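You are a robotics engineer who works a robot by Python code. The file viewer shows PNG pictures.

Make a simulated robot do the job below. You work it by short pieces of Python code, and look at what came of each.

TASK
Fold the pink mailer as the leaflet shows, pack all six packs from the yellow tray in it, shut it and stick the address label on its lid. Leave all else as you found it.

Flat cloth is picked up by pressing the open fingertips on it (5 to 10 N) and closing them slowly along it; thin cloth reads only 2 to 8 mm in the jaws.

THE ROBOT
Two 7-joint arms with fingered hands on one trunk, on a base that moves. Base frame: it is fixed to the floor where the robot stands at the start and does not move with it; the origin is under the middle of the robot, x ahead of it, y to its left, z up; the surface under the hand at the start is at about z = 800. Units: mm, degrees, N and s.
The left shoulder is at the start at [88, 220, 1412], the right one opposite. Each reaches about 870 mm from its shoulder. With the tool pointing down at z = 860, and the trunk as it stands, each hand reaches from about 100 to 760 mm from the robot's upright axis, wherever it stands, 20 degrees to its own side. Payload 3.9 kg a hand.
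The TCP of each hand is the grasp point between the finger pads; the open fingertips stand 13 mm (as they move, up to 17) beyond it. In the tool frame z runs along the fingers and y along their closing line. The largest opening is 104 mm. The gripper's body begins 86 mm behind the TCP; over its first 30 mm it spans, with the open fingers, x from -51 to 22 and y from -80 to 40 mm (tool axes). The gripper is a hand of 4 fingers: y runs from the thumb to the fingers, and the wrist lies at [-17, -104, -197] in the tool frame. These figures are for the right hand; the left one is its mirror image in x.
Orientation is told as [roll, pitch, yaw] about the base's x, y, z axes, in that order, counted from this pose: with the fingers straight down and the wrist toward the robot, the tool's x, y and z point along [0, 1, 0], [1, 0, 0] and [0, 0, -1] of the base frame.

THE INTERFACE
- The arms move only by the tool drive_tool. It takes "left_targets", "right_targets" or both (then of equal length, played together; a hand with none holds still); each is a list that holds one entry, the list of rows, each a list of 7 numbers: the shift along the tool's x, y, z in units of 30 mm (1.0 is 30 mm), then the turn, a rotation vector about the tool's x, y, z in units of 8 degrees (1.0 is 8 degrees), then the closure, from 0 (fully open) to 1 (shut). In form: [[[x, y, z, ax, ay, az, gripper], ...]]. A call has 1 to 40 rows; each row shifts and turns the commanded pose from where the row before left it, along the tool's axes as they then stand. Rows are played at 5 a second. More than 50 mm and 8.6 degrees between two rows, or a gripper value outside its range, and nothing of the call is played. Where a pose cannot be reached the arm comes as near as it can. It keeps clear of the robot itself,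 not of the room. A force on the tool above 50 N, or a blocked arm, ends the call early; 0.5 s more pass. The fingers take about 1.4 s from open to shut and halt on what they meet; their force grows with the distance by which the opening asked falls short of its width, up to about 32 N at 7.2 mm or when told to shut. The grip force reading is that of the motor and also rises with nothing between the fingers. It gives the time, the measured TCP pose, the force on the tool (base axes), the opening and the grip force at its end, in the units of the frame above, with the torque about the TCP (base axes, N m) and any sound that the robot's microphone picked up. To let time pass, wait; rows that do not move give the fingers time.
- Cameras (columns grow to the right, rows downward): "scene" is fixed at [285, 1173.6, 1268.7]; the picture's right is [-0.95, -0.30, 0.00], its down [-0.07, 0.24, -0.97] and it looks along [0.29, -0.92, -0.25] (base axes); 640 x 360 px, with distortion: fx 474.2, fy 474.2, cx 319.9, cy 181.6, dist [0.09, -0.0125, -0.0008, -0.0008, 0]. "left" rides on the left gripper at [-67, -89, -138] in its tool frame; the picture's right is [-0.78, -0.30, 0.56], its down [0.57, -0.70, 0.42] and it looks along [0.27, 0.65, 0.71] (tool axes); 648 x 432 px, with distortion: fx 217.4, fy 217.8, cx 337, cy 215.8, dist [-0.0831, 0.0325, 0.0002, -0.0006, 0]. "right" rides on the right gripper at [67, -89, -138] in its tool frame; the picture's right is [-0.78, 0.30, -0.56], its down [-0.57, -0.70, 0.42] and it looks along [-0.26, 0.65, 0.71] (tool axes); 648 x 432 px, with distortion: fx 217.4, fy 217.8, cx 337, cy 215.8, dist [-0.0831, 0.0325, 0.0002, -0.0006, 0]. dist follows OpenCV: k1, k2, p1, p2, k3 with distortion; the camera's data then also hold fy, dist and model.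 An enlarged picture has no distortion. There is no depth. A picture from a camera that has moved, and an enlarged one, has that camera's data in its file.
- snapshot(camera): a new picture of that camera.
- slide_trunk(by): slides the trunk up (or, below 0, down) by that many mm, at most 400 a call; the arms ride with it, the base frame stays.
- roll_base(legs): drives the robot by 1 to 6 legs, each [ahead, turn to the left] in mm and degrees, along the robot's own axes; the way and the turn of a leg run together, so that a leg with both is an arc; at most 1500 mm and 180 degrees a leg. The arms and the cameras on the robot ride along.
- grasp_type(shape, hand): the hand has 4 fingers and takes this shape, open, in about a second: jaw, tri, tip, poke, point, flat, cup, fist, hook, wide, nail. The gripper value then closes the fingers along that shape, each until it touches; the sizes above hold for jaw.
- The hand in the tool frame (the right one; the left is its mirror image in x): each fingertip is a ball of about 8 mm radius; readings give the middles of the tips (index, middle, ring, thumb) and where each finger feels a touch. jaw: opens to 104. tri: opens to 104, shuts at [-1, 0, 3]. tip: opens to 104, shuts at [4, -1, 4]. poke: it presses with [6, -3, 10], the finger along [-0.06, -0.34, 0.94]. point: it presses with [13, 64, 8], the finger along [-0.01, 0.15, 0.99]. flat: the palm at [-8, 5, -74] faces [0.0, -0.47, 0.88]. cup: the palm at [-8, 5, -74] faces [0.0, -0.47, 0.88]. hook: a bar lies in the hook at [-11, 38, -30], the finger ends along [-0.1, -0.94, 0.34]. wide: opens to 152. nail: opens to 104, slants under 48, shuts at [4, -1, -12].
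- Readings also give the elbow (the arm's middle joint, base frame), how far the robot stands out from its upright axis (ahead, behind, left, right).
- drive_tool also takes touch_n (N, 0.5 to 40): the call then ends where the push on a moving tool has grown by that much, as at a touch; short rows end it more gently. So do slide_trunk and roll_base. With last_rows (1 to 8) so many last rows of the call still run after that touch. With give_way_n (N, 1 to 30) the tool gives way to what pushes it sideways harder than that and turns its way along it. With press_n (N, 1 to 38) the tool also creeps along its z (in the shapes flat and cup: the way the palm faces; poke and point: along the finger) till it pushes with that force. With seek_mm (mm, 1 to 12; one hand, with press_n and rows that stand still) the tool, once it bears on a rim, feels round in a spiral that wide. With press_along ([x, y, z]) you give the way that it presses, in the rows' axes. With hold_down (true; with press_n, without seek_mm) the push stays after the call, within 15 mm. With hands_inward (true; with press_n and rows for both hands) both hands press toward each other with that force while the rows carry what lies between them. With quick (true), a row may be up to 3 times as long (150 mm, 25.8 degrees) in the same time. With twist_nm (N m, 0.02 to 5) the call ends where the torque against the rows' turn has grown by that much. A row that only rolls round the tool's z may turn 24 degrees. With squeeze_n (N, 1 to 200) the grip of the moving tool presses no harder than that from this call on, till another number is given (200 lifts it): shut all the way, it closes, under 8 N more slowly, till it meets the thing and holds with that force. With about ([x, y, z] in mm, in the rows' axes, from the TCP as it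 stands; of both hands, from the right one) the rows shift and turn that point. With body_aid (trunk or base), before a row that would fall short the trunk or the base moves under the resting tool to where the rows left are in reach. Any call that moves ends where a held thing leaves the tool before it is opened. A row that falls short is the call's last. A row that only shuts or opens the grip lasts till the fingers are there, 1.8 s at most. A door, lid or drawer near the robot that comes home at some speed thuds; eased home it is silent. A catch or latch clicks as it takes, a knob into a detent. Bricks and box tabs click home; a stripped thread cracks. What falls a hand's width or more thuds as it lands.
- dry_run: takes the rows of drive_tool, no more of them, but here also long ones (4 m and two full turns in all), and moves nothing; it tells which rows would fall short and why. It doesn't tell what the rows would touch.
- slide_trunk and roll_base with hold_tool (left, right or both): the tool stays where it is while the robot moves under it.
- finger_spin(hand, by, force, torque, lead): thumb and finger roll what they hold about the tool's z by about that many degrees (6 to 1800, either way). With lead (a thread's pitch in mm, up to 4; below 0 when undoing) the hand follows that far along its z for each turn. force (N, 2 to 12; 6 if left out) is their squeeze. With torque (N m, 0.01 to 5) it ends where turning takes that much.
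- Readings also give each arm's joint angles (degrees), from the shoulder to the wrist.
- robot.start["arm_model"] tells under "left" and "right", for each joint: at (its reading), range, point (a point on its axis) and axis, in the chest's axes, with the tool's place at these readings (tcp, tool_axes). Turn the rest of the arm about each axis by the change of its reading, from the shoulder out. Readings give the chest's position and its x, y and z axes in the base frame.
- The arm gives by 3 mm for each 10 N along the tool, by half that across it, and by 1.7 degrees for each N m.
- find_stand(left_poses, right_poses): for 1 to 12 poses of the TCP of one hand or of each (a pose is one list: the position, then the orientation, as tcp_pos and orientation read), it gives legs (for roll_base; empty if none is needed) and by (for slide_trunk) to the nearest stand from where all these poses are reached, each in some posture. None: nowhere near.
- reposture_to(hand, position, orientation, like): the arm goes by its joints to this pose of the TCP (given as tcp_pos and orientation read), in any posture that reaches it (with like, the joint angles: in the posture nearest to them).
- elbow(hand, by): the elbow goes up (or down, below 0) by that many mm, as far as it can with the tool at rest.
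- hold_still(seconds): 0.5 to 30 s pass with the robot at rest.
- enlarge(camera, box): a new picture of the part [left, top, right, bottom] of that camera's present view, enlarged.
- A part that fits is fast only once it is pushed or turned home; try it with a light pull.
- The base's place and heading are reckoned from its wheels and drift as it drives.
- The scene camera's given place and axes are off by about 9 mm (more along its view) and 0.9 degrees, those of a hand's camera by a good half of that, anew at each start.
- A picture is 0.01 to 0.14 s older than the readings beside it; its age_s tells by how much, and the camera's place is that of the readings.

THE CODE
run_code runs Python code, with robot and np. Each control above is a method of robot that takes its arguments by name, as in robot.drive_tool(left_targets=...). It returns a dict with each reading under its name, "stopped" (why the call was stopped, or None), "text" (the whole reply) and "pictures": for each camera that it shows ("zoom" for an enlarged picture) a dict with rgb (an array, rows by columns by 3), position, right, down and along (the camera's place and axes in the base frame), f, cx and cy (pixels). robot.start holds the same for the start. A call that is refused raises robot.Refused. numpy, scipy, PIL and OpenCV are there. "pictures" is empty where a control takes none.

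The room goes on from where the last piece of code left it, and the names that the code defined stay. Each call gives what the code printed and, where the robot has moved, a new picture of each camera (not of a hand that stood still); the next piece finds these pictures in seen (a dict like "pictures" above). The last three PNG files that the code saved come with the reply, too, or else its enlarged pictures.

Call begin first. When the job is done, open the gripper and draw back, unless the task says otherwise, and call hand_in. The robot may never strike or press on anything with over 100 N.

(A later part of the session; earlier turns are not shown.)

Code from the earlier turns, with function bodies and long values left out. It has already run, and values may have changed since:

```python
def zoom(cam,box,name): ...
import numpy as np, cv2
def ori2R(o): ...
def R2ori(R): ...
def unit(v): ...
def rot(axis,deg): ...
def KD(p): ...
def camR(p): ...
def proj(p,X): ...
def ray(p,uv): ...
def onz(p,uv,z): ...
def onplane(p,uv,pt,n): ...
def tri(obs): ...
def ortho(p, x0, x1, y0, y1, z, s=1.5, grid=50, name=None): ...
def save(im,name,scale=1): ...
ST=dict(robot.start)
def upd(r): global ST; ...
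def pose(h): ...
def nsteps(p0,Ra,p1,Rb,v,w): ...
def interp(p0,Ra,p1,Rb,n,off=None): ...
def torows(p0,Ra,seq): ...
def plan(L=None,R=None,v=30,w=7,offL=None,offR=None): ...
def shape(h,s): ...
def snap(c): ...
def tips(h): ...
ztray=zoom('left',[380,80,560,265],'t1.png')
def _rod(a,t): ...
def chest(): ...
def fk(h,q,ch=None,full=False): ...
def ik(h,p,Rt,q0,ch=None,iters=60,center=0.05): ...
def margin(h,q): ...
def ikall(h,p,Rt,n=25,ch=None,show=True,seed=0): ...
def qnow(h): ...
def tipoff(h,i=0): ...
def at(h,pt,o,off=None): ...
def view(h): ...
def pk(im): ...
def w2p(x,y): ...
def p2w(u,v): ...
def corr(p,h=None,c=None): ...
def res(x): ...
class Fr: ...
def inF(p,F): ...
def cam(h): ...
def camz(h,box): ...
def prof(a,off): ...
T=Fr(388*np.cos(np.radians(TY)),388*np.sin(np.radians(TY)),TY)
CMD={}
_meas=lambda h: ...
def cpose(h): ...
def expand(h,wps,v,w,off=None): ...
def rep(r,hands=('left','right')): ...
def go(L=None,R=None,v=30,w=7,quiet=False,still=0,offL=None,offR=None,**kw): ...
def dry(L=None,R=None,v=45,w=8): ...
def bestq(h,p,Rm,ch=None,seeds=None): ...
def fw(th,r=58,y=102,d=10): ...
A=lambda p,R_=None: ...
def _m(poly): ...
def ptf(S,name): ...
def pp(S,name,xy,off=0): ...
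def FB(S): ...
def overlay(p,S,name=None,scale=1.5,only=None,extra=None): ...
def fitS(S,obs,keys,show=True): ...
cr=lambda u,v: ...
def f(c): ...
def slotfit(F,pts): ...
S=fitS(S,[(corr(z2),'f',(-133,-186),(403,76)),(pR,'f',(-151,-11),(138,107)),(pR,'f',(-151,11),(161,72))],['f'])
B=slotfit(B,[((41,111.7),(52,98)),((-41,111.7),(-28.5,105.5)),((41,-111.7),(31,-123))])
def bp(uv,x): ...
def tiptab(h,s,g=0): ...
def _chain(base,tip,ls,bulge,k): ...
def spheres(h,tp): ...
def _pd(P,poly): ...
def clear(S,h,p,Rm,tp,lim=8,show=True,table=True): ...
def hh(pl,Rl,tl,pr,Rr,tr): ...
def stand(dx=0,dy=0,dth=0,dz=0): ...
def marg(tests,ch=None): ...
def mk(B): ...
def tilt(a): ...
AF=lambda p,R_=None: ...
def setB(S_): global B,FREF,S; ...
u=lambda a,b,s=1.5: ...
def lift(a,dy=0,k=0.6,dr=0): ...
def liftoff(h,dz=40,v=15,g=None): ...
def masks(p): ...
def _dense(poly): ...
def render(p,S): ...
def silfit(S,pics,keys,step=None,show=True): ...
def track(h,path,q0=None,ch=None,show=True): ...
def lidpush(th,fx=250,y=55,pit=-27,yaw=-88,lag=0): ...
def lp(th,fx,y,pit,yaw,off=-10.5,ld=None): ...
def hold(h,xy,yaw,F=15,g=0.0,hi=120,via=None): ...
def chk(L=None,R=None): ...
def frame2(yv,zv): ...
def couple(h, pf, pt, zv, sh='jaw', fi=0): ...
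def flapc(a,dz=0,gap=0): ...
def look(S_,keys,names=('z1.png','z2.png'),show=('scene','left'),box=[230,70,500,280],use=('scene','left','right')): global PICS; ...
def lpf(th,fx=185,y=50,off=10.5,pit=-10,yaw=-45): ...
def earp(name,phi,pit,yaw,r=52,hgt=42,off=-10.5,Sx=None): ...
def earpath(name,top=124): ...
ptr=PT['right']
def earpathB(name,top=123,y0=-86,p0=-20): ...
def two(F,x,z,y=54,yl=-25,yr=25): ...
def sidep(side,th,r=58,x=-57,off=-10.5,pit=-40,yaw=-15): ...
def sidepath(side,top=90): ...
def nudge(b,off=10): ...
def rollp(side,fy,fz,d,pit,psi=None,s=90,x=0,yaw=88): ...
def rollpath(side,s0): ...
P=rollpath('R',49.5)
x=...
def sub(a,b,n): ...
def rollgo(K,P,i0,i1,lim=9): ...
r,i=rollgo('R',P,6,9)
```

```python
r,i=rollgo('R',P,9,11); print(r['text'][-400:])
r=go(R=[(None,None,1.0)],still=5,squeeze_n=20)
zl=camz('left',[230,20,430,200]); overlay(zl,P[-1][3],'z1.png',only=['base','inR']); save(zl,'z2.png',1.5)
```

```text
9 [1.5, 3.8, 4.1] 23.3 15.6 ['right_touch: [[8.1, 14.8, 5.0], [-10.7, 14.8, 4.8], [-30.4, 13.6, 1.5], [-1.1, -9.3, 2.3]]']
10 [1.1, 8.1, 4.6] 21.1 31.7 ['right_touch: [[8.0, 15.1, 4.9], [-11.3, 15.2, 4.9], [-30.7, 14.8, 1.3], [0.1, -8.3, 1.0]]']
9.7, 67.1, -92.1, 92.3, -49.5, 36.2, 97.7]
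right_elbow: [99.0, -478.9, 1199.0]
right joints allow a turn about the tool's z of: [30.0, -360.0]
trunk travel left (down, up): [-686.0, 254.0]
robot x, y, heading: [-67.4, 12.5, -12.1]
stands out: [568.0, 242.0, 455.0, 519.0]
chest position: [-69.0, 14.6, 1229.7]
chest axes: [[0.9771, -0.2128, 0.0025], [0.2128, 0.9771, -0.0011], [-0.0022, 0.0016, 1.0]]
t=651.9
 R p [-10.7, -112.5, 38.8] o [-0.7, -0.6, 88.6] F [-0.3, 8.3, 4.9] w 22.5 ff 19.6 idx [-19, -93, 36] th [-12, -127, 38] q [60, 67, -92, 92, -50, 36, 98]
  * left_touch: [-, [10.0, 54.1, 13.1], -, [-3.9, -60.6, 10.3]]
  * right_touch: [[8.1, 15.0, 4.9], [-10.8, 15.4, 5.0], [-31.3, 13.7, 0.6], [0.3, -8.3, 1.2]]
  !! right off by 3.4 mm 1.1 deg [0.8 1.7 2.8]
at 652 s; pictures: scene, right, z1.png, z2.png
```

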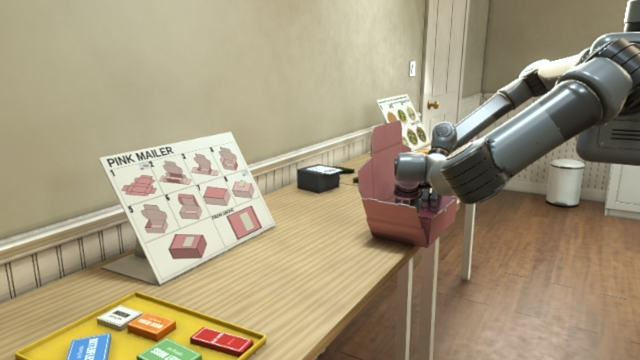

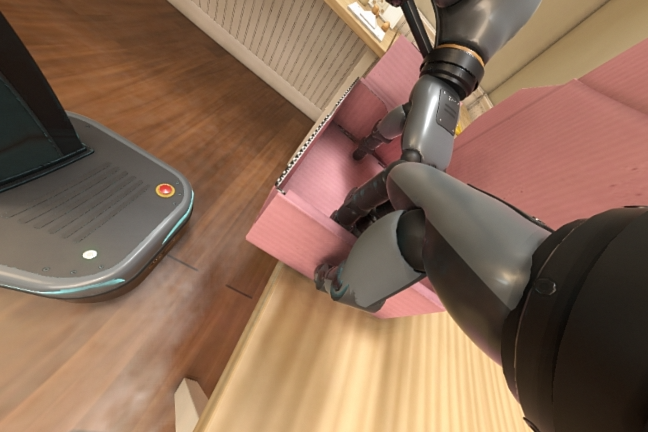

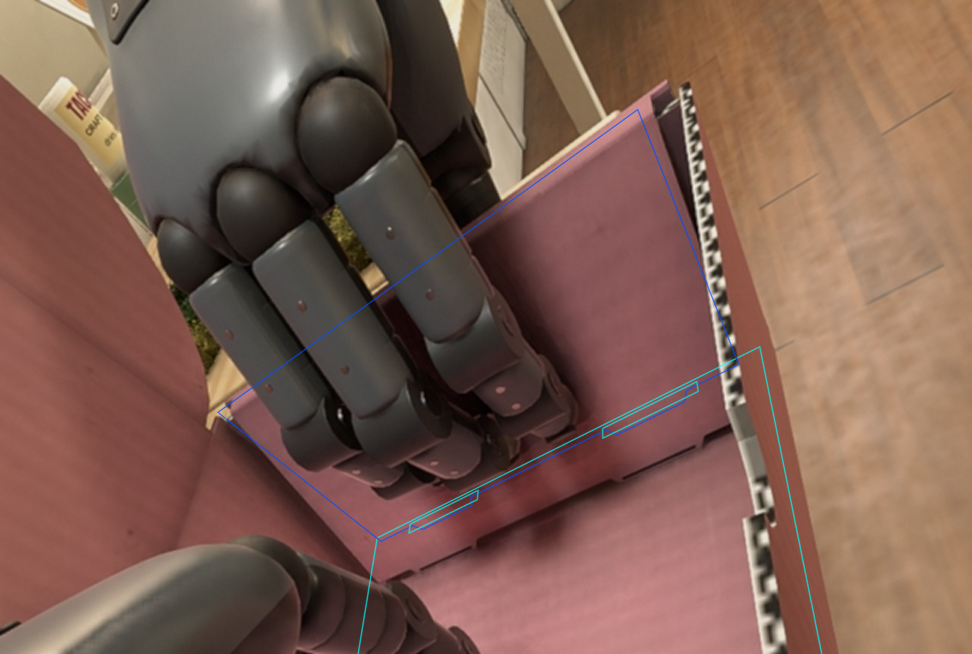

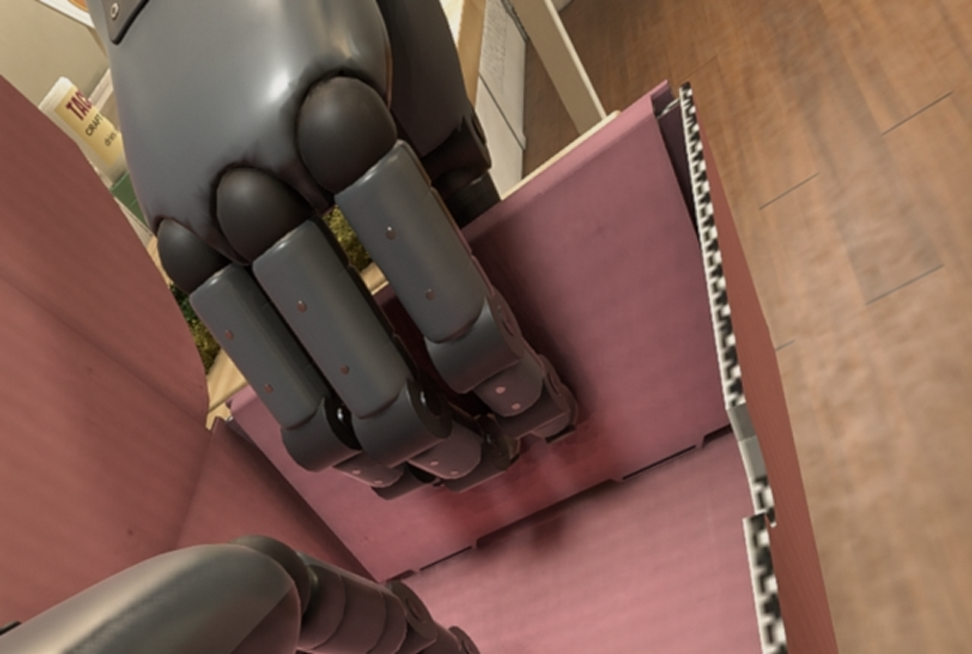

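```python
for n,uv in(('tab front a',(622,480)),('tab front b',(697,446)),('tab back a',(414,574)),('tab back b',(470,548))):
    print(n,np.round(B.l(onz(zl,u(*uv),803)[0]),1))
for n,uv,x in(('top front inner',(652,100),-73),('top front outer',(667,83),-77),('top back',(229,405),73),('bottom back',(376,580),70)):
    print(n,np.round(B.l(onplane(zl,u(*uv),B.w([x,0,0]),B.R[:,0])[0]),1))
zr=camz('right',[235,170,335,270]); overlay(zr,P[-1][3],'z1.png',only=['sR','brR','f']); save(zr,'z2.png',1.5)
save(camz('left',[330,25,400,85]),'z3.png',1.5)
```

```text
tab front a [-31.  -87.3   3. ]
tab front b [-54.8 -87.4   3. ]
tab back a [ 51.3 -87.1   3. ]
tab back b [ 26.3 -87.5   3. ]
top front inner [ -73.  -138.7   65.2]
top front outer [ -77.  -143.7   64.5]
top back [  73.  -116.7   73.7]
bottom back [ 70.  -92.    3.7]
at 652 s; pictures: z1.png, z2.png, z3.png
```

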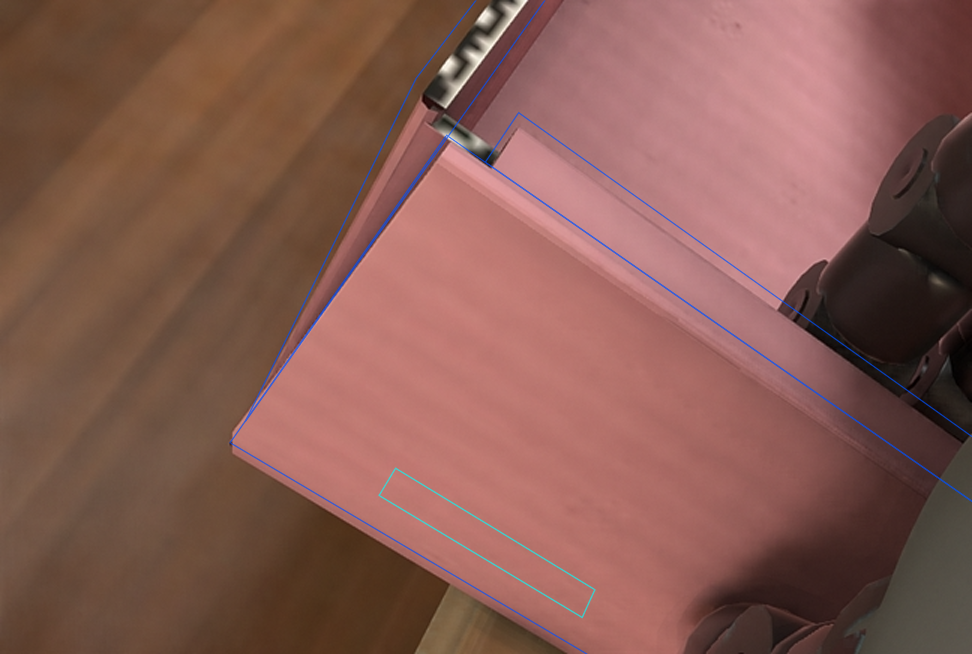

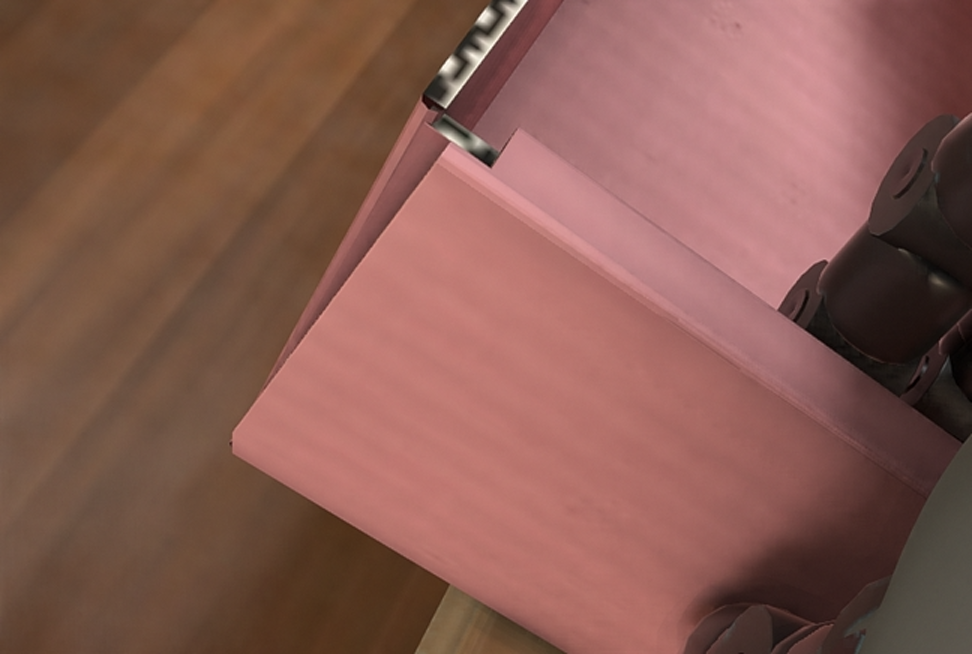

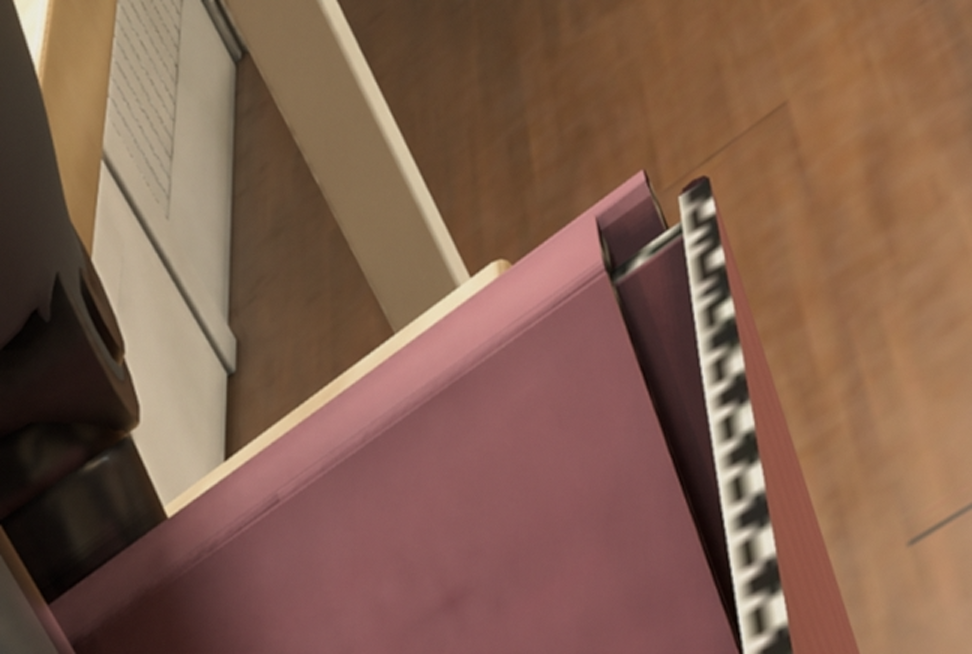

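```python
def snd(r): return [l for l in r['text'].split('\n') if not l.startswith(('time','left_','right_','trunk','robot x','stands','chest','left joints','right joints'))]
a=rollp('R',79,36,51,0); r=go(R=[a[:3]],v=4,still=3,squeeze_n=200)
b=rollp('R',76,17,54,0); r=go(R=sub(a,b,6),v=4,still=2)
c=rollp('R',88,19,42,0); r=go(R=sub(b,c,5),v=4,still=2)
d=rollp('R',97,23,30,0); r=go(R=sub(c,d,6),v=4,still=3); print(snd(r))
zl=camz('left',[230,20,430,200]); overlay(zl,P[-1][3],'z1.png',only=['base','inR']);
```

```text
t=653.6
 R p [-12.7, -105.1, 38.4] o [-0.5, -0.1, 88.4] F [0.4, -1.7, -1.0] w 32.6 ff 0.0 idx [-21, -80, 35] th [-14, -126, 36] q [61, 66, -93, 93, -51, 36, 100]
  * left_touch: [-, [8.5, 53.1, 13.5], -, [-3.4, -59.7, 9.7]]
  * right_touch: [[8.9, 18.2, 7.0], -, -, [0.6, -13.9, 1.9]]
t=655.6
 R p [-11.9, -103.9, 19.9] o [-0.5, -0.2, 88.3] F [-0.0, -0.4, 0.3] w 37.9 ff 0.1 idx [-20, -76, 16] th [-12, -131, 17] q [59, 64, -93, 90, -50, 35, 98]
  * left_touch: [-, [9.6, 53.3, 12.0], -, [-3.4, -59.2, 10.1]]
  * right_touch: [-, [-10.4, 20.5, 7.1], -, -]
t=657.5
 R p [-10.3, -108.1, 20.5] o [-0.5, -0.2, 88.4] F [-0.6, 1.1, -0.5] w 25.5 ff 4.4 idx [-19, -88, 17] th [-10, -126, 18] q [59, 65, -93, 90, -50, 35, 98]
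  * left_touch: [-, [9.8, 53.1, 13.0], -, [-3.3, -59.9, 9.4]]
  * right_touch: [[8.7, 13.1, 4.9], [-11.0, 14.0, 4.6], -, [0.5, -10.0, 2.2]]
  !! right off by 2.9 mm 0.6 deg [ 1.4  0.1 -2.5]
t=660.1
 R p [-10.3, -110.7, 27.6] o [-0.5, -0.2, 88.3] F [-0.1, -1.0, -1.0] w 14.3 ff 0.0 idx [-18, -97, 25] th [-10, -124, 25] q [59, 66, -92, 91, -50, 36, 98]
  * left_touch: [-, [8.8, 52.8, 12.6], -, [-3.3, -58.8, 10.6]]
  * right_touch: [-, -, -, [1.1, -4.6, 1.9]]
  * heard: click, click
['heard: click, click']
at 660 s; pictures: scene, right, z1.png
```

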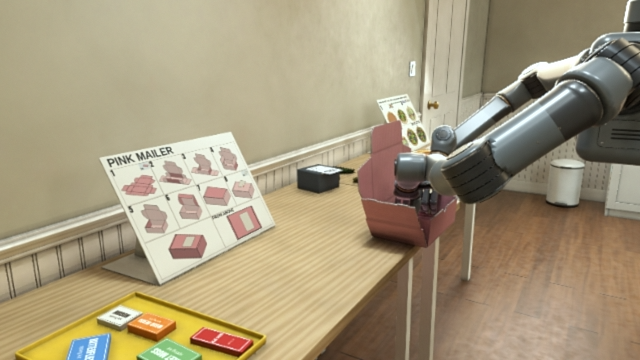

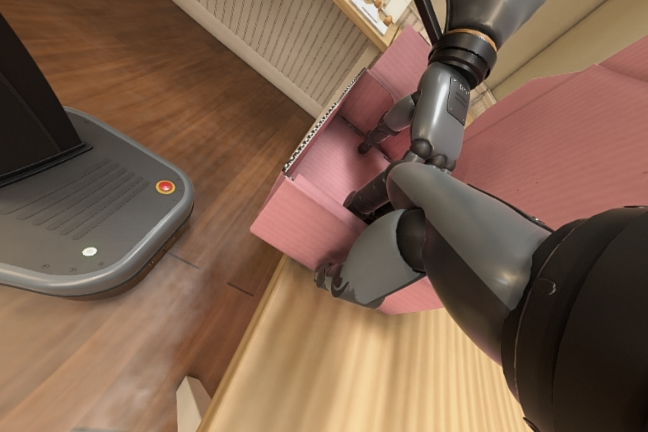

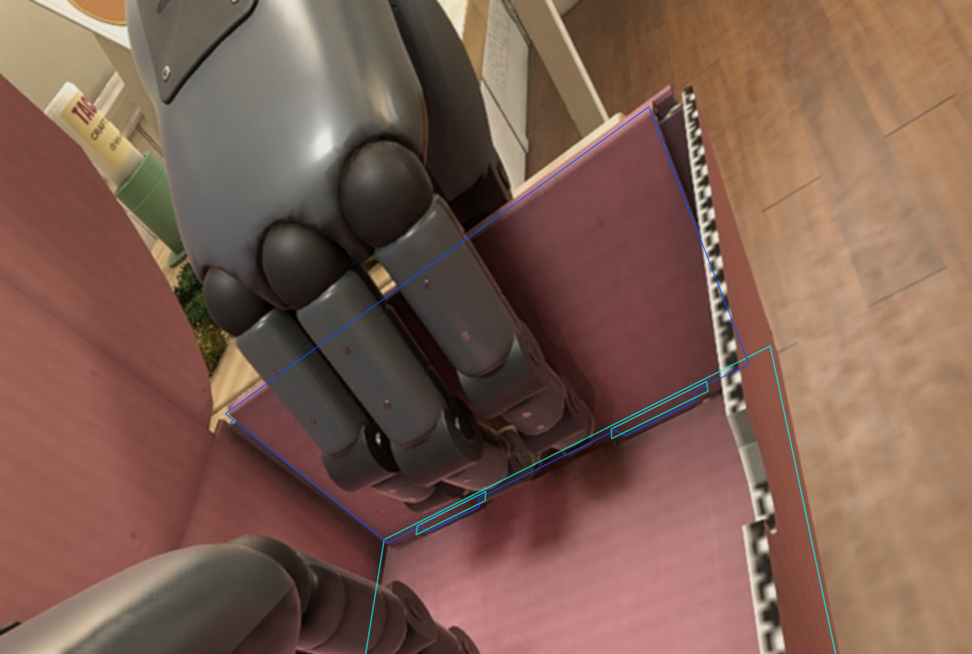

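```python
r=go(R=[(pose('right')[0]+B.R@[0,-2.5,0],None,1.0)],still=4,squeeze_n=12); 
r=go(R=[(None,None,0.8),(None,None,0.65)],still=3,squeeze_n=200,quiet=True); print(snd(r))
p,Rm=cpose('right'); r=go(R=[(p+[0,0,85],None),(B.w([-20,-200,150]),B.Rw([0,0,70]))],v=15,still=2)
S.update(sR=90,brR=90,inR=90)
setB(look(S,['x','y','yaw'],use=('left','right'),show=('right',))); zl=camz('left',[230,20,430,200]); save(zl,'z2.png',1.5)
```

```text
t=661.6
 R p [-11.0, -111.9, 26.4] o [-0.4, -0.1, 88.6] F [-1.0, 3.6, -0.2] w 6.5 ff 11.9 idx [-18, -102, 23] th [-11, -122, 25] q [59, 66, -92, 91, -50, 36, 97]
  * left_touch: [-, [9.8, 54.0, 13.7], -, [-2.9, -59.5, 11.0]]
  * right_touch: [[7.5, 4.9, 3.4], [-11.6, 4.6, 4.4], [-29.8, 4.6, -0.2], [0.4, -4.5, 1.9]]
[]
t=667.8
 R p [-19.8, -202.7, 147.2] o [-0.7, -0.4, 70.5] F [-0.8, 0.2, -0.9] w 37.6 ff 0.0 idx [-20, -175, 143] th [-29, -228, 145] q [64, 93, -89, 109, -48, 36, 111]
  * left_touch: [-, [9.4, 53.0, 11.4], -, [-2.7, -59.1, 9.8]]
  !! right off by 3.9 mm 0.9 deg [ 0.2 -2.7 -2.8]
{'x': 411.2, 'y': -111.6, 'yaw': -13.7}
at 668 s; pictures: scene, right, z1.png, z2.png
```

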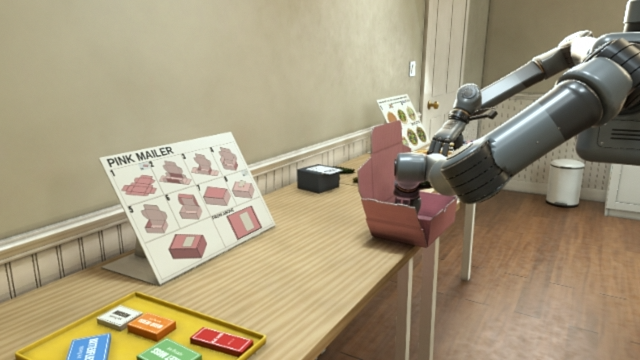

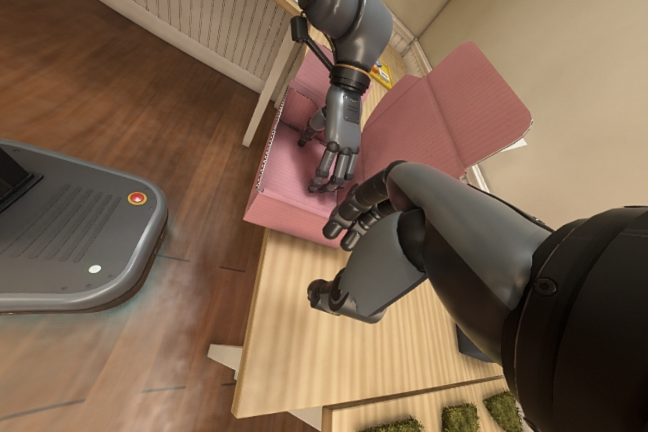

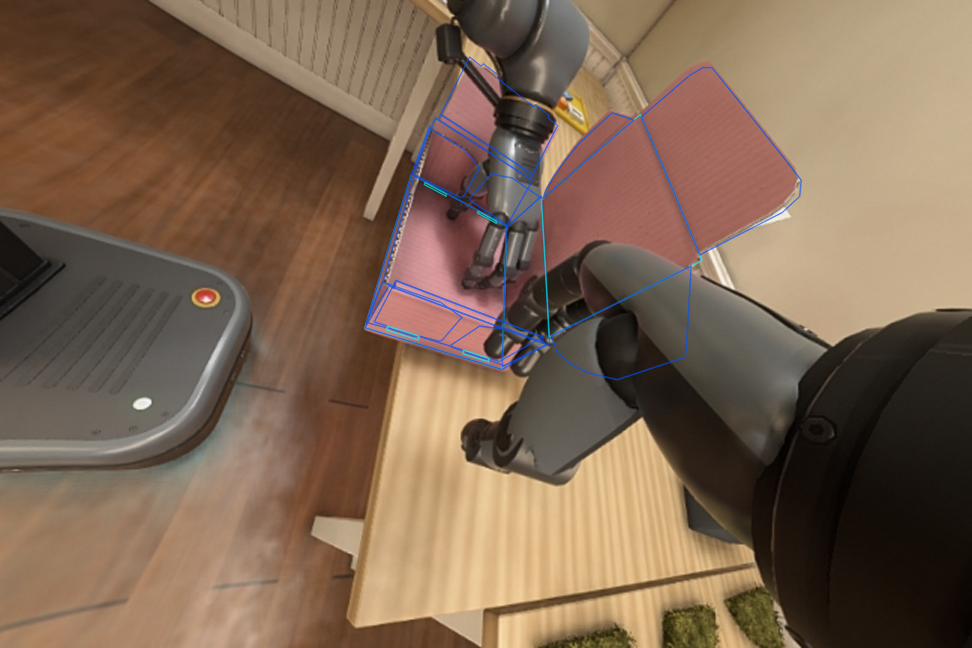

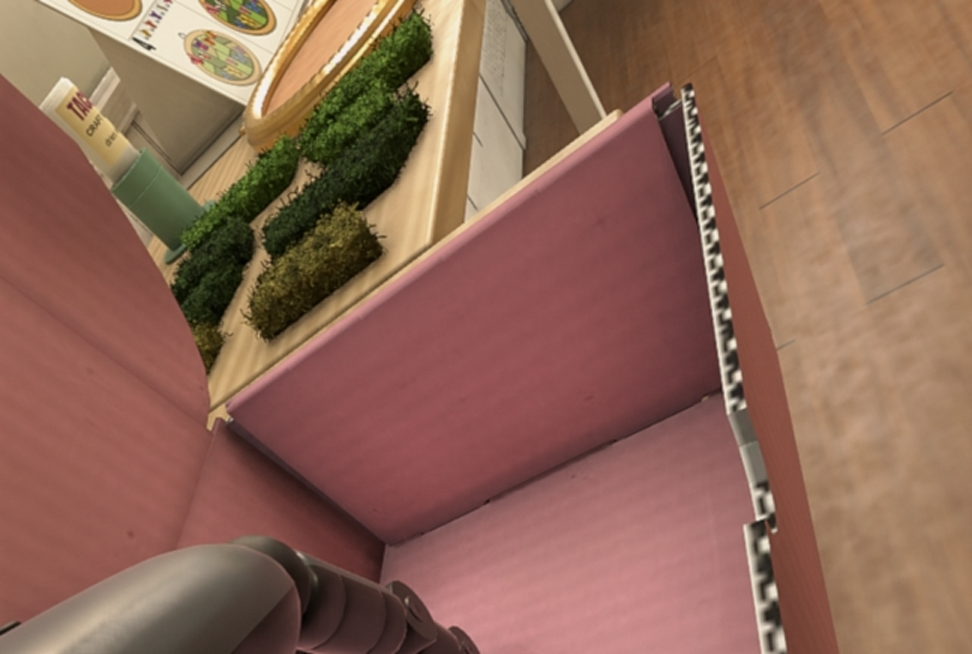

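```python
liftoff('left',150)
r=go(L=[(B.w([-15,300,170]),B.Rw([0,-10,-75]),0.39)],v=22,quiet=True)
hold('right',(3,-33),66,F=20,g=0.15,hi=140)
setB(look(S,['x','y','yaw','sL','b'],use=('left','right'),show=('left',)))
P=rollpath('L',S['sL'])[:8]+[rollp('L',74,38,56,-2,148),rollp('L',75,18,55,0,152),rollp('L',88,19,42,0,165),rollp('L',97,23,30,0,178)]
for p,Rm,g,S2 in P:
    tp=tiptab('left','jaw',g); print(hh(p,Rm,tp,*pose('right'),ST['right_fingertips'])[0],end=' ')
chk(L=[x[:2] for x in P]);track('left',P[::3]);
```

```text
t=681.0
 R p [3.4, -33.4, 13.6] o [-0.7, -1.5, 66.2] F [-2.1, -2.4, 20.2] w 88.4 ff 0.1 idx [13, 18, 10] th [-19, -83, 9] q [67, 56, -100, 91, -73, 17, 146]
  * right_touch: [-, [-7.9, 53.2, 12.4], -, [3.1, -60.6, 9.6]]
{'x': 414.5, 'y': -113.1, 'yaw': -14.1, 'sL': 55.4, 'b': 87.2}
194 172 150 115 87 59 37 23 19 13 24 32   q [ 15  51 -13  82 124 -83 -89] marg 31 err 0 0 elbow [-344.  447.  259.]
  q [ 13  44 -12 100 112 -75 -72] marg 39 err 0 0 elbow [-349.  424.  231.]
  q [ 18  41 -25 106  95 -67 -61] marg 38 err 0 0 elbow [-325.  408.  227.]
  q [ 27  43 -42 105  75 -66 -46] marg 39 err 0 0 elbow [-291.  403.  244.]
at 681 s; pictures: scene, right, left, z1.png
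```

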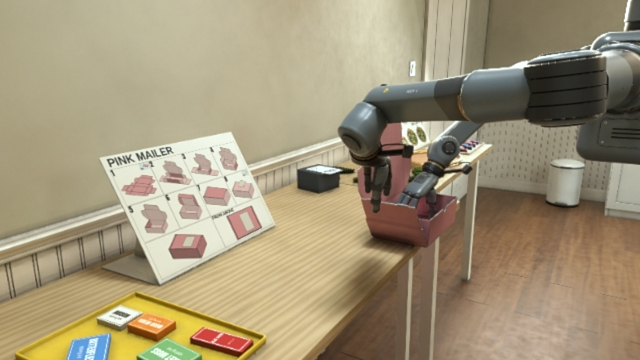

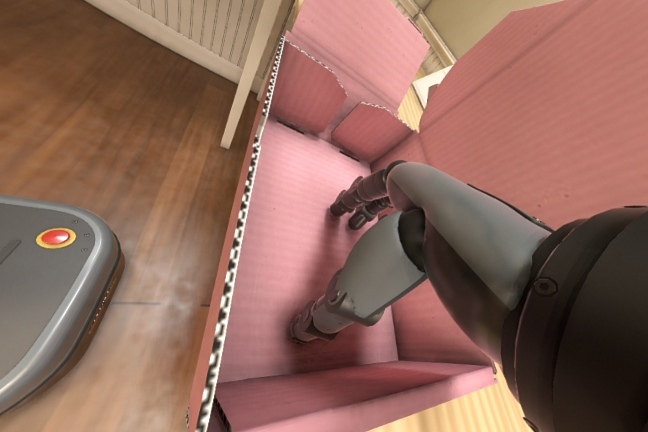

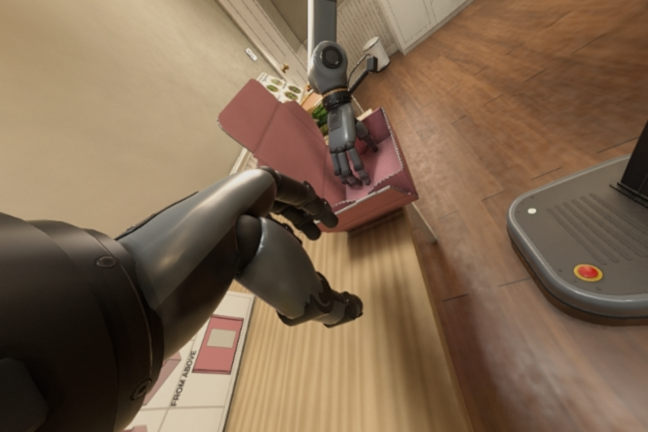

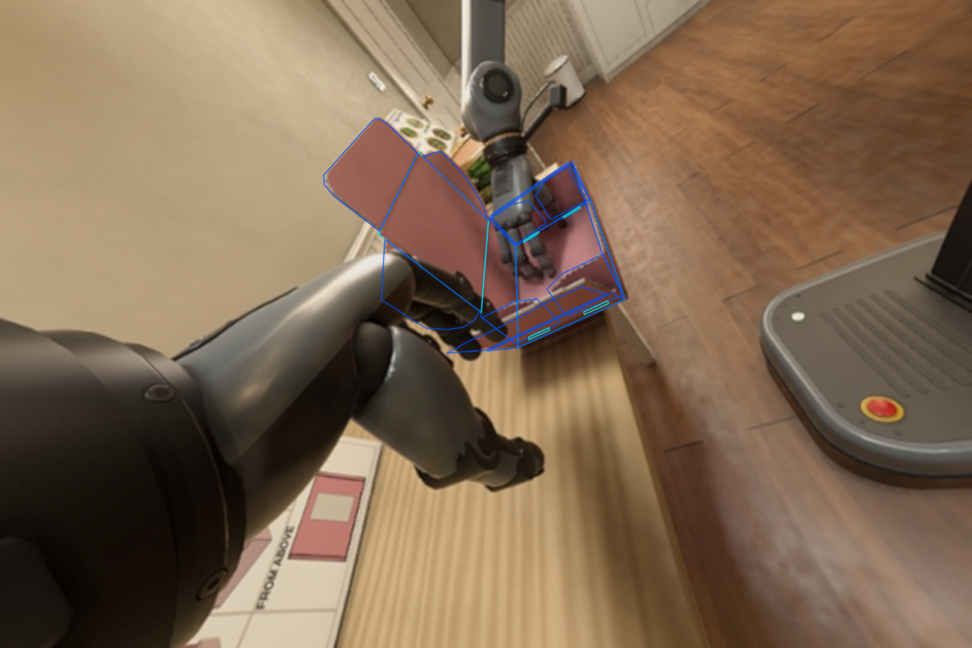

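```python
setB(dict(S,x=412.5,y=-112.5,sL=58,b=86))
P=rollpath('L',57)[:8]+[rollp('L',74,38,56,-2,148),rollp('L',75,18,55,0,152),rollp('L',88,19,42,0,165),rollp('L',97,23,30,0,178)]
p0=(P[0][0]+B.R@[0,25,30],P[0][1],P[0][2])
r=go(L=[p0,P[0][:3]],v=12,still=2)
for x in P[1:6]:
    r=go(L=[x[:3]],v=5,w=3,still=2,quiet=True); print(r['left_ft_force'],end='')
    if np.linalg.norm(r['left_ft_force'])>8: break
rep(r);look(x[3],None,show=('right','scene'));
```

```text
t=684.6
 L p [-12.5, 258.8, 76.7] o [-0.1, -34.8, -88.1] F [-0.8, -0.0, 0.4] w 63.5 ff 0.0 idx [-22, 224, 96] th [-14, 290, 52] q [22, 62, -30, 82, 139, -76, -95]
  * right_touch: [-, [-9.5, 54.0, 12.6], -, [2.3, -59.5, 9.7]]
[-0.5, 1.1, -0.3][-0.1, 0.3, 0.5][0.9, -0.4, -0.3][0.2, 2.5, 0.8][-0.9, 0.9, 2.2]t=694.6
 L p [-13.5, 109.6, 103.3] o [-0.0, -26.2, -88.0] F [-1.1, 0.7, 2.2] w 59.7 ff 0.1 idx [-22, 73, 116] th [-15, 143, 85] q [31, 61, -42, 106, 122, -51, -71]
 R p [2.1, -33.1, 13.7] o [-0.8, -1.3, 66.5] F [-1.6, -4.4, 21.4] w 88.4 ff 0.1 idx [11, 18, 10] th [-19, -82, 9] q [67, 56, -100, 92, -73, 17, 146]
  * left_touch: [[-15.3, 40.9, 11.6], [7.1, 36.7, 12.3], -, -]
  * right_touch: [-, [-7.9, 53.9, 12.5], -, [3.0, -60.6, 10.8]]
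at 695 s; pictures: scene, left, z1.png, z2.png
```

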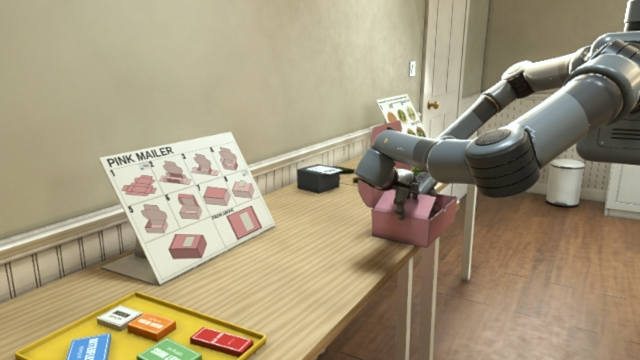

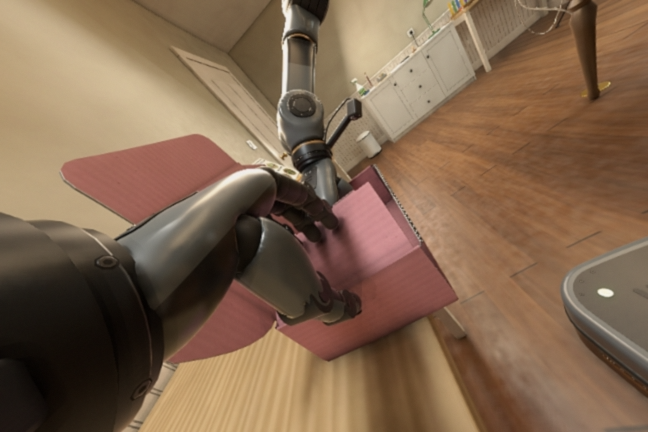

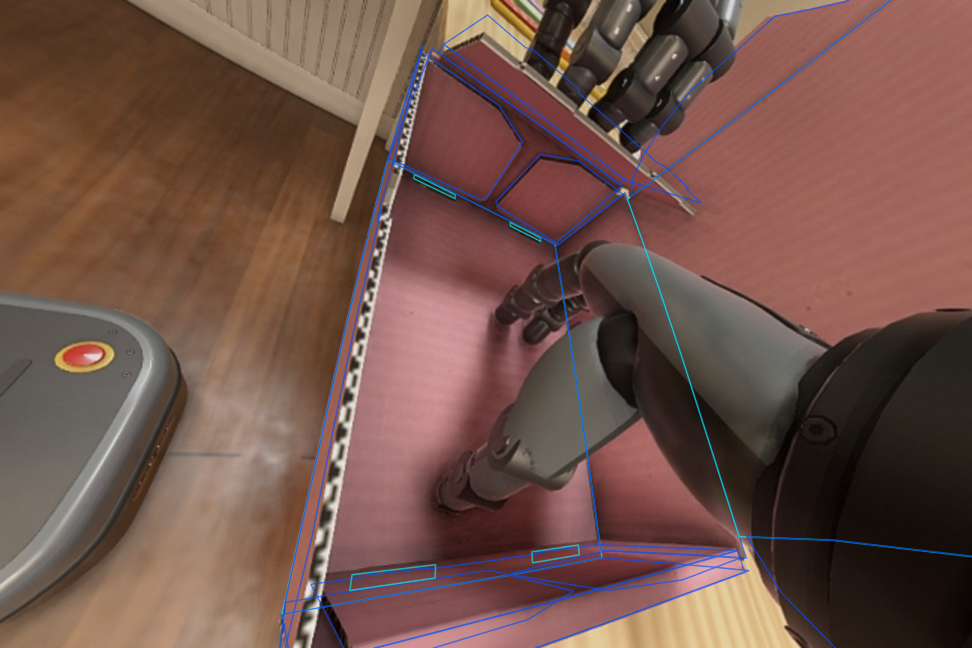

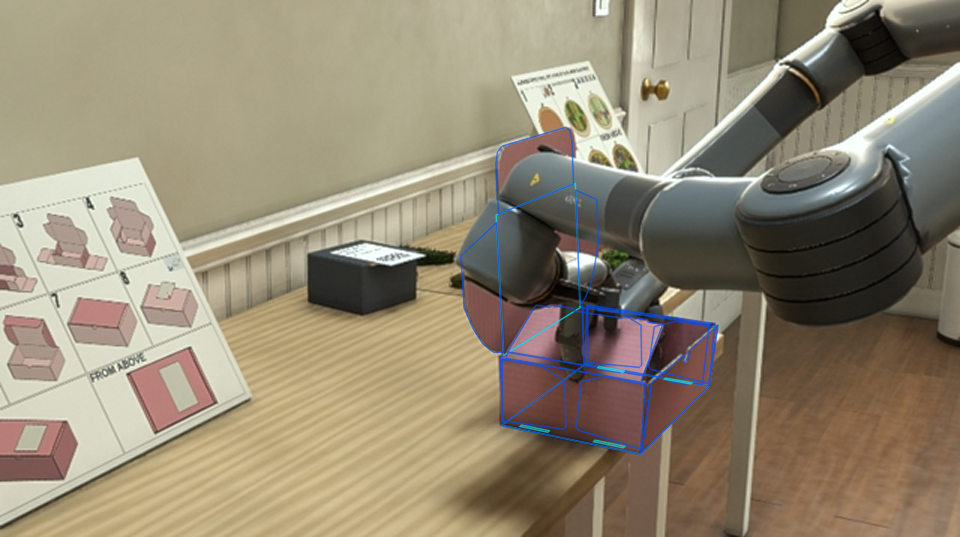

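```python
def rollgo(K,P,i0,i1,lim=9):
    h='left' if K=='L' else 'right'
    for i in range(i0,i1):
        r=go(**{K:sub(P[i-1],P[i],6)},v=5,w=3,still=2,quiet=True); print(i,r[h+'_ft_force'],r[h+'_width'],r[h+'_finger_force'],snd(r))
        if np.linalg.norm(r[h+'_ft_force'])>lim or r['stopped']: break
    return r,i
r,i=rollgo('L',P,6,12); rep(r)
zr=camz('right',[220,20,420,200]); save(zr,'z1.png',1.5)
```

```text
6 [-0.8, 1.7, 1.1] 56.7 0.1 []
7 [0.5, 0.8, 1.1] 51.2 0.0 []
8 [0.3, 3.1, 4.1] 35.7 1.8 []
9 [-1.0, -0.2, 2.6] 38.3 0.0 []
10 [-1.0, 0.7, 0.0] 24.5 3.3 []
t=707.7 STOP: stopped in row 8 (left hand): the held thing left the tool; the commanded pose is now the measured one
 L p [-10.3, 109.9, 27.1] o [0.2, -0.1, -88.1] F [0.7, 0.7, 0.1] w 13.1 ff 0.1 idx [-18, 96, 23] th [-10, 127, 24] q [44, 56, -64, 107, 90, -49, -44]
  * left_touch: [-, -, -, [0.1, -8.5, 3.0]]
  * right_touch: [-, [-9.7, 54.1, 12.3], -, [3.6, -58.4, 11.2]]
  * heard: click, click
11 [0.8, 0.5, 0.1] 13.1 0.1 ['heard: click, click', 'stopped in row 8 (left hand): the held thing left the tool; the commanded pose is now the measured one']
t=707.7 STOP: stopped in row 8 (left hand): the held thing left the tool; the commanded pose is now the measured one
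 L p [-10.3, 109.9, 27.1] o [0.2, -0.1, -88.1] F [0.7, 0.7, 0.1] w 13.1 ff 0.1 idx [-18, 96, 23] th [-10, 127, 24] q [44, 56, -64, 107, 90, -49, -44]
 R p [2.4, -33.3, 15.2] o [-0.6, -1.0, 66.5] F [-1.0, -3.1, 19.8] w 88.6 ff 0.1 idx [12, 18, 11] th [-18, -80, 11] q [68, 56, -100, 91, -73, 17, 146]
  * left_touch: [-, -, -, [0.1, -8.5, 3.0]]
  * right_touch: [-, [-9.7, 54.1, 12.3], -, [3.6, -58.4, 11.2]]
  * heard: click, click
at 708 s; pictures: scene, left, z1.png
```

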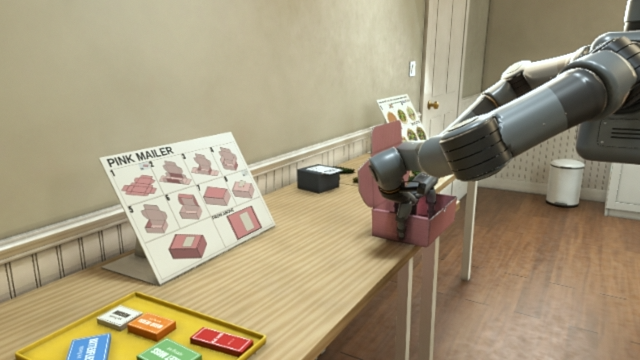

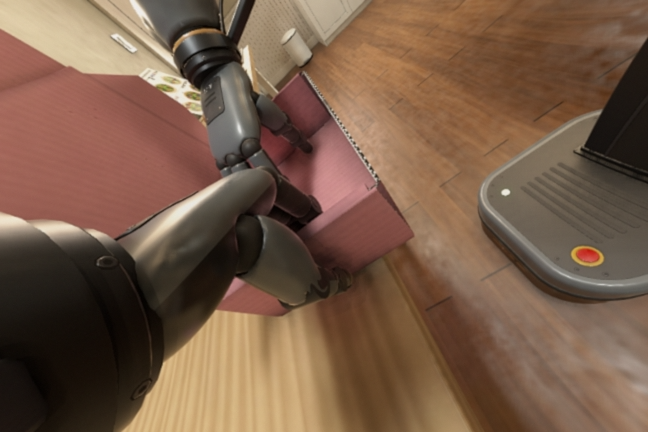

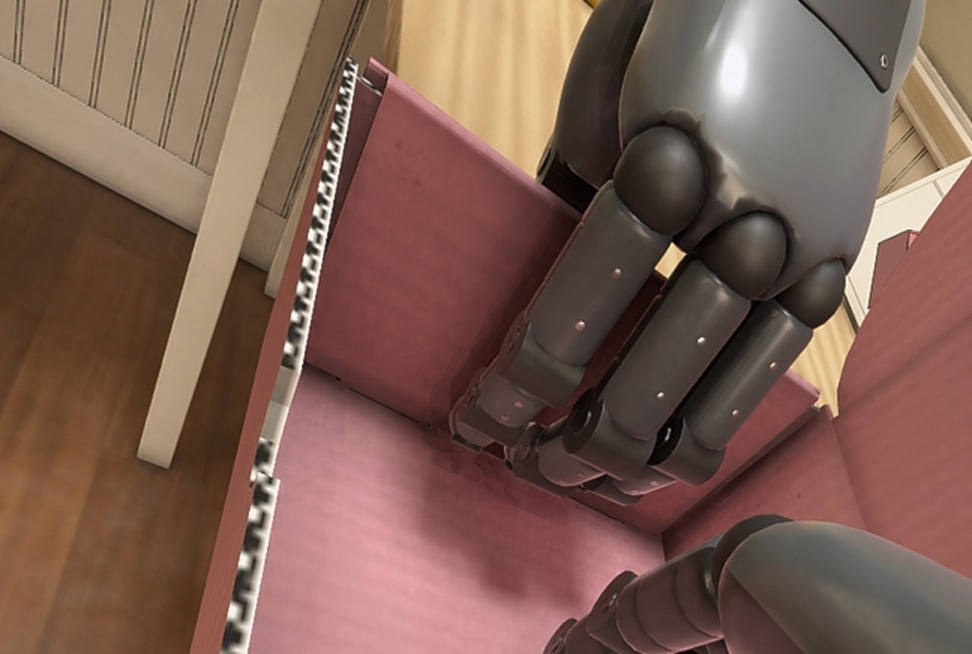

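```python
CMD.pop('left',None)
r=go(L=[(pose('left')[0]+B.R@[0,4,0],None,1.0)],still=4,squeeze_n=12)
r=go(L=[(None,None,0.8),(None,None,0.65)],still=3,squeeze_n=200,quiet=True); print(snd(r))
p,Rm=cpose('left'); r=go(L=[(p+[0,0,85],None),(B.w([-20,200,170]),B.Rw([0,0,-60]))],v=15,still=2)
S.update(sL=90,brL=90,inL=90,eFL=90,eFR=90,eBL=90,eBR=90)
liftoff('right',120)
r=go(R=[(B.w([-20,-200,170]),B.Rw([0,0,55]))],v=20,still=2)
setB(look(S,['x','y','yaw','b'],use=('left','right','scene'),show=('left','right')))
```

```text
t=709.2
 L p [-10.7, 114.2, 26.9] o [0.2, -0.1, -88.4] F [0.6, -4.0, 0.3] w 4.4 ff 11.9 idx [-17, 106, 23] th [-11, 127, 25] q [44, 57, -64, 107, 90, -49, -45]
  * left_touch: [[-6.9, 2.7, 3.6], [11.5, 4.5, 3.9], [30.2, 4.4, -0.1], [-0.4, -5.8, 1.7]]
  * right_touch: [-, [-8.6, 53.0, 13.6], -, [3.6, -59.8, 10.0]]
[]
t=715.9
 L p [-21.4, 199.9, 170.2] o [0.0, 0.1, -60.1] F [0.1, 0.2, -0.3] w 36.5 ff 0.1 idx [-17, 174, 166] th [-35, 223, 167] q [42, 87, -52, 130, 90, -43, -11]
  * right_touch: [-, [-8.8, 53.3, 11.8], -, [2.8, -60.6, 9.7]]
t=720.4
 R p [-19.4, -198.5, 170.8] o [0.1, -0.1, 55.1] F [0.2, -0.4, 0.4] w 88.6 ff 0.1 idx [0, -150, 166] th [-50, -242, 168] q [72, 98, -94, 115, -59, 30, 137]
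{'x': 414.6, 'y': -116.1, 'yaw': -13.6, 'b': 87.0}
at 720 s; pictures: scene, right, left, z1.png, z2.png
```

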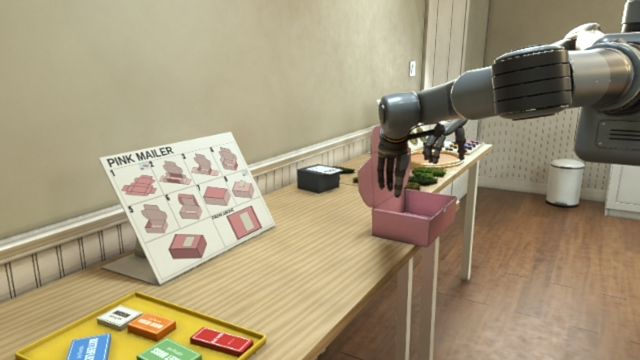

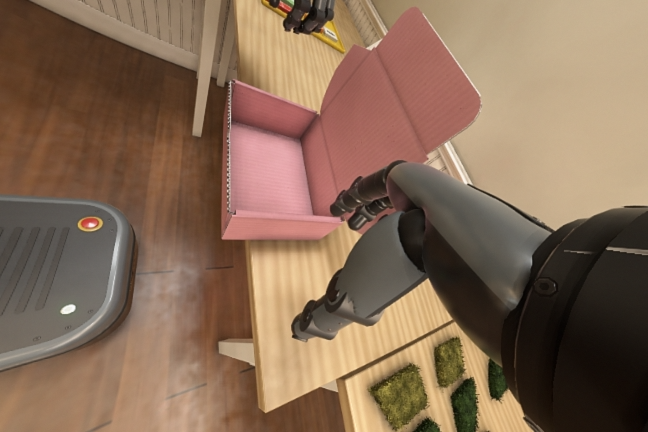

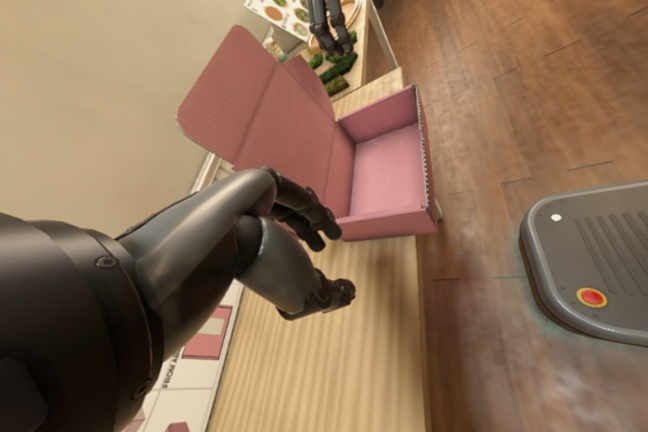

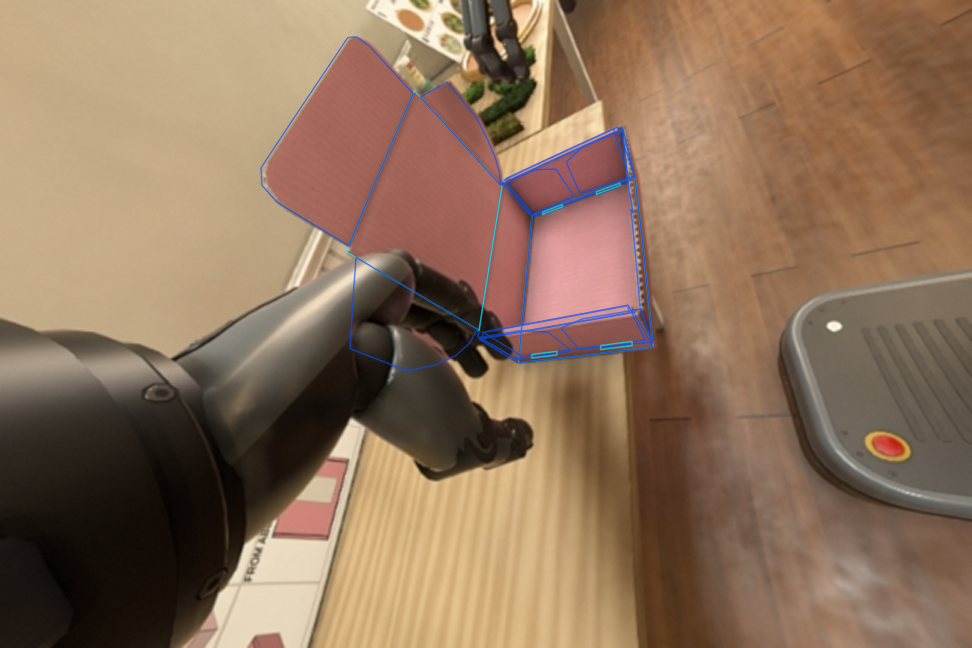

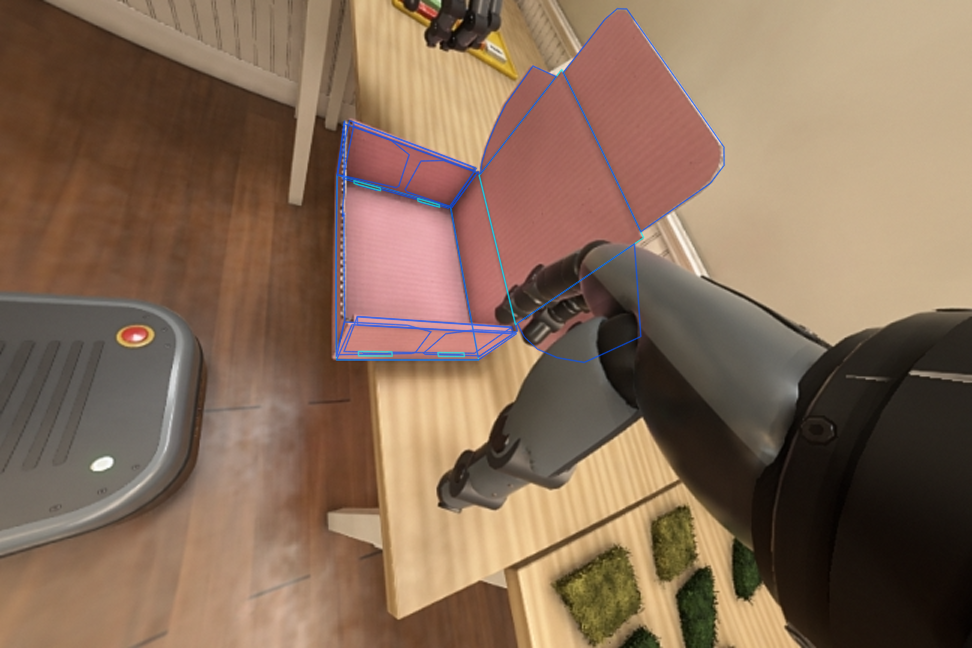

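```python
zs=camz('scene',[40,270,280,360]); save(zs,'z1.png',1.5); zt=corr(ztray)
for n,prs in {'white':[((425,50),(199,197)),((415,106),(267,217)),((341,118),(208,250)),((352,64),(149,229))],
 'orange':[((415,116),(276,218)),((405,188),(357,242)),((334,191),(307,275)),((343,122),(229,249))],
 'red':[((418,255),(433,260)),((412,392),(567,297)),((346,388),(535,329)),((356,255),(395,289))],
 'green':[((328,222),(333,289)),((299,316),(429,333)),((248,218),(254,335))],'blue':[((312,126),(186,271)),((270,100),(84,287))]}.items():
    print(n,[(np.round(T.l(X)).tolist(),e[0]) for X,e in [tri([(zt,a),(zs,b)]) for a,b in prs]])
PX={'red':[(356,255),(418,255),(412,392),(346,388)],'green':[(248,218),(328,222),(299,316),(220,301)],'purple':[(192,213),(226,214),(196,293),(164,289)],'blue':[(270,100),(312,126),(229,192),(193,158)],'orange':[(343,122),(415,116),(405,188),(334,191)],'white':[(352,64),(425,50),(415,106),(341,118)]}
def rect(C):
    e1=(C[1]-C[0]+C[2]-C[3])/2; e2=(C[3]-C[0]+C[2]-C[1])/2; a,b=np.linalg.norm(e1),np.linalg.norm(e2)
    if a<b: e1,e2,a,b=e2,e1,b,a
    an=np.degrees(np.arctan2(e1[1],e1[0])); an2=np.degrees(np.arctan2(e2[1],e2[0]))+90; an2=an+(an2-an+90)%180-90
    an=((an*a+an2*b)/(a+b)+90)%180-90
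    return C.mean(0),a,b,an
for n,uv in PX.items():
    c,a,b,an=rect(T.l(onz(zt,uv,818))); print(n,np.round(c),round(a),round(b),round(an))
```

```text
white [([384.0, 689.0, 16.0], 2.3), ([320.0, 687.0, 19.0], 0.3), ([318.0, 735.0, 20.0], 0.7), ([376.0, 737.0, 19.0], 0.0)]
orange [([311.0, 686.0, 20.0], 0.7), ([241.0, 683.0, 22.0], 1.3), ([240.0, 726.0, 22.0], 1.8), ([306.0, 731.0, 24.0], 2.2)]
red [([189.0, 669.0, 17.0], 1.3), ([90.0, 659.0, 16.0], 1.9), ([86.0, 694.0, 16.0], 0.9), ([188.0, 704.0, 16.0], 1.3)]
green [([215.0, 727.0, 19.0], 0.1), ([134.0, 731.0, 19.0], 0.6), ([217.0, 785.0, 22.0], 0.6)]
blue [([314.0, 756.0, 17.0], 0.0), ([354.0, 798.0, 16.0], 1.3)]
red [139. 682.  18.] 101 35 6
green [178. 758.  18.] 81 59 -4
purple [186. 823.  18.] 80 30 -3
blue [301. 803.  18.] 83 58 -42
orange [279. 708.  18.] 68 45 1
white [349. 712.  18.] 58 48 2
at 720 s; pictures: z1.png
```

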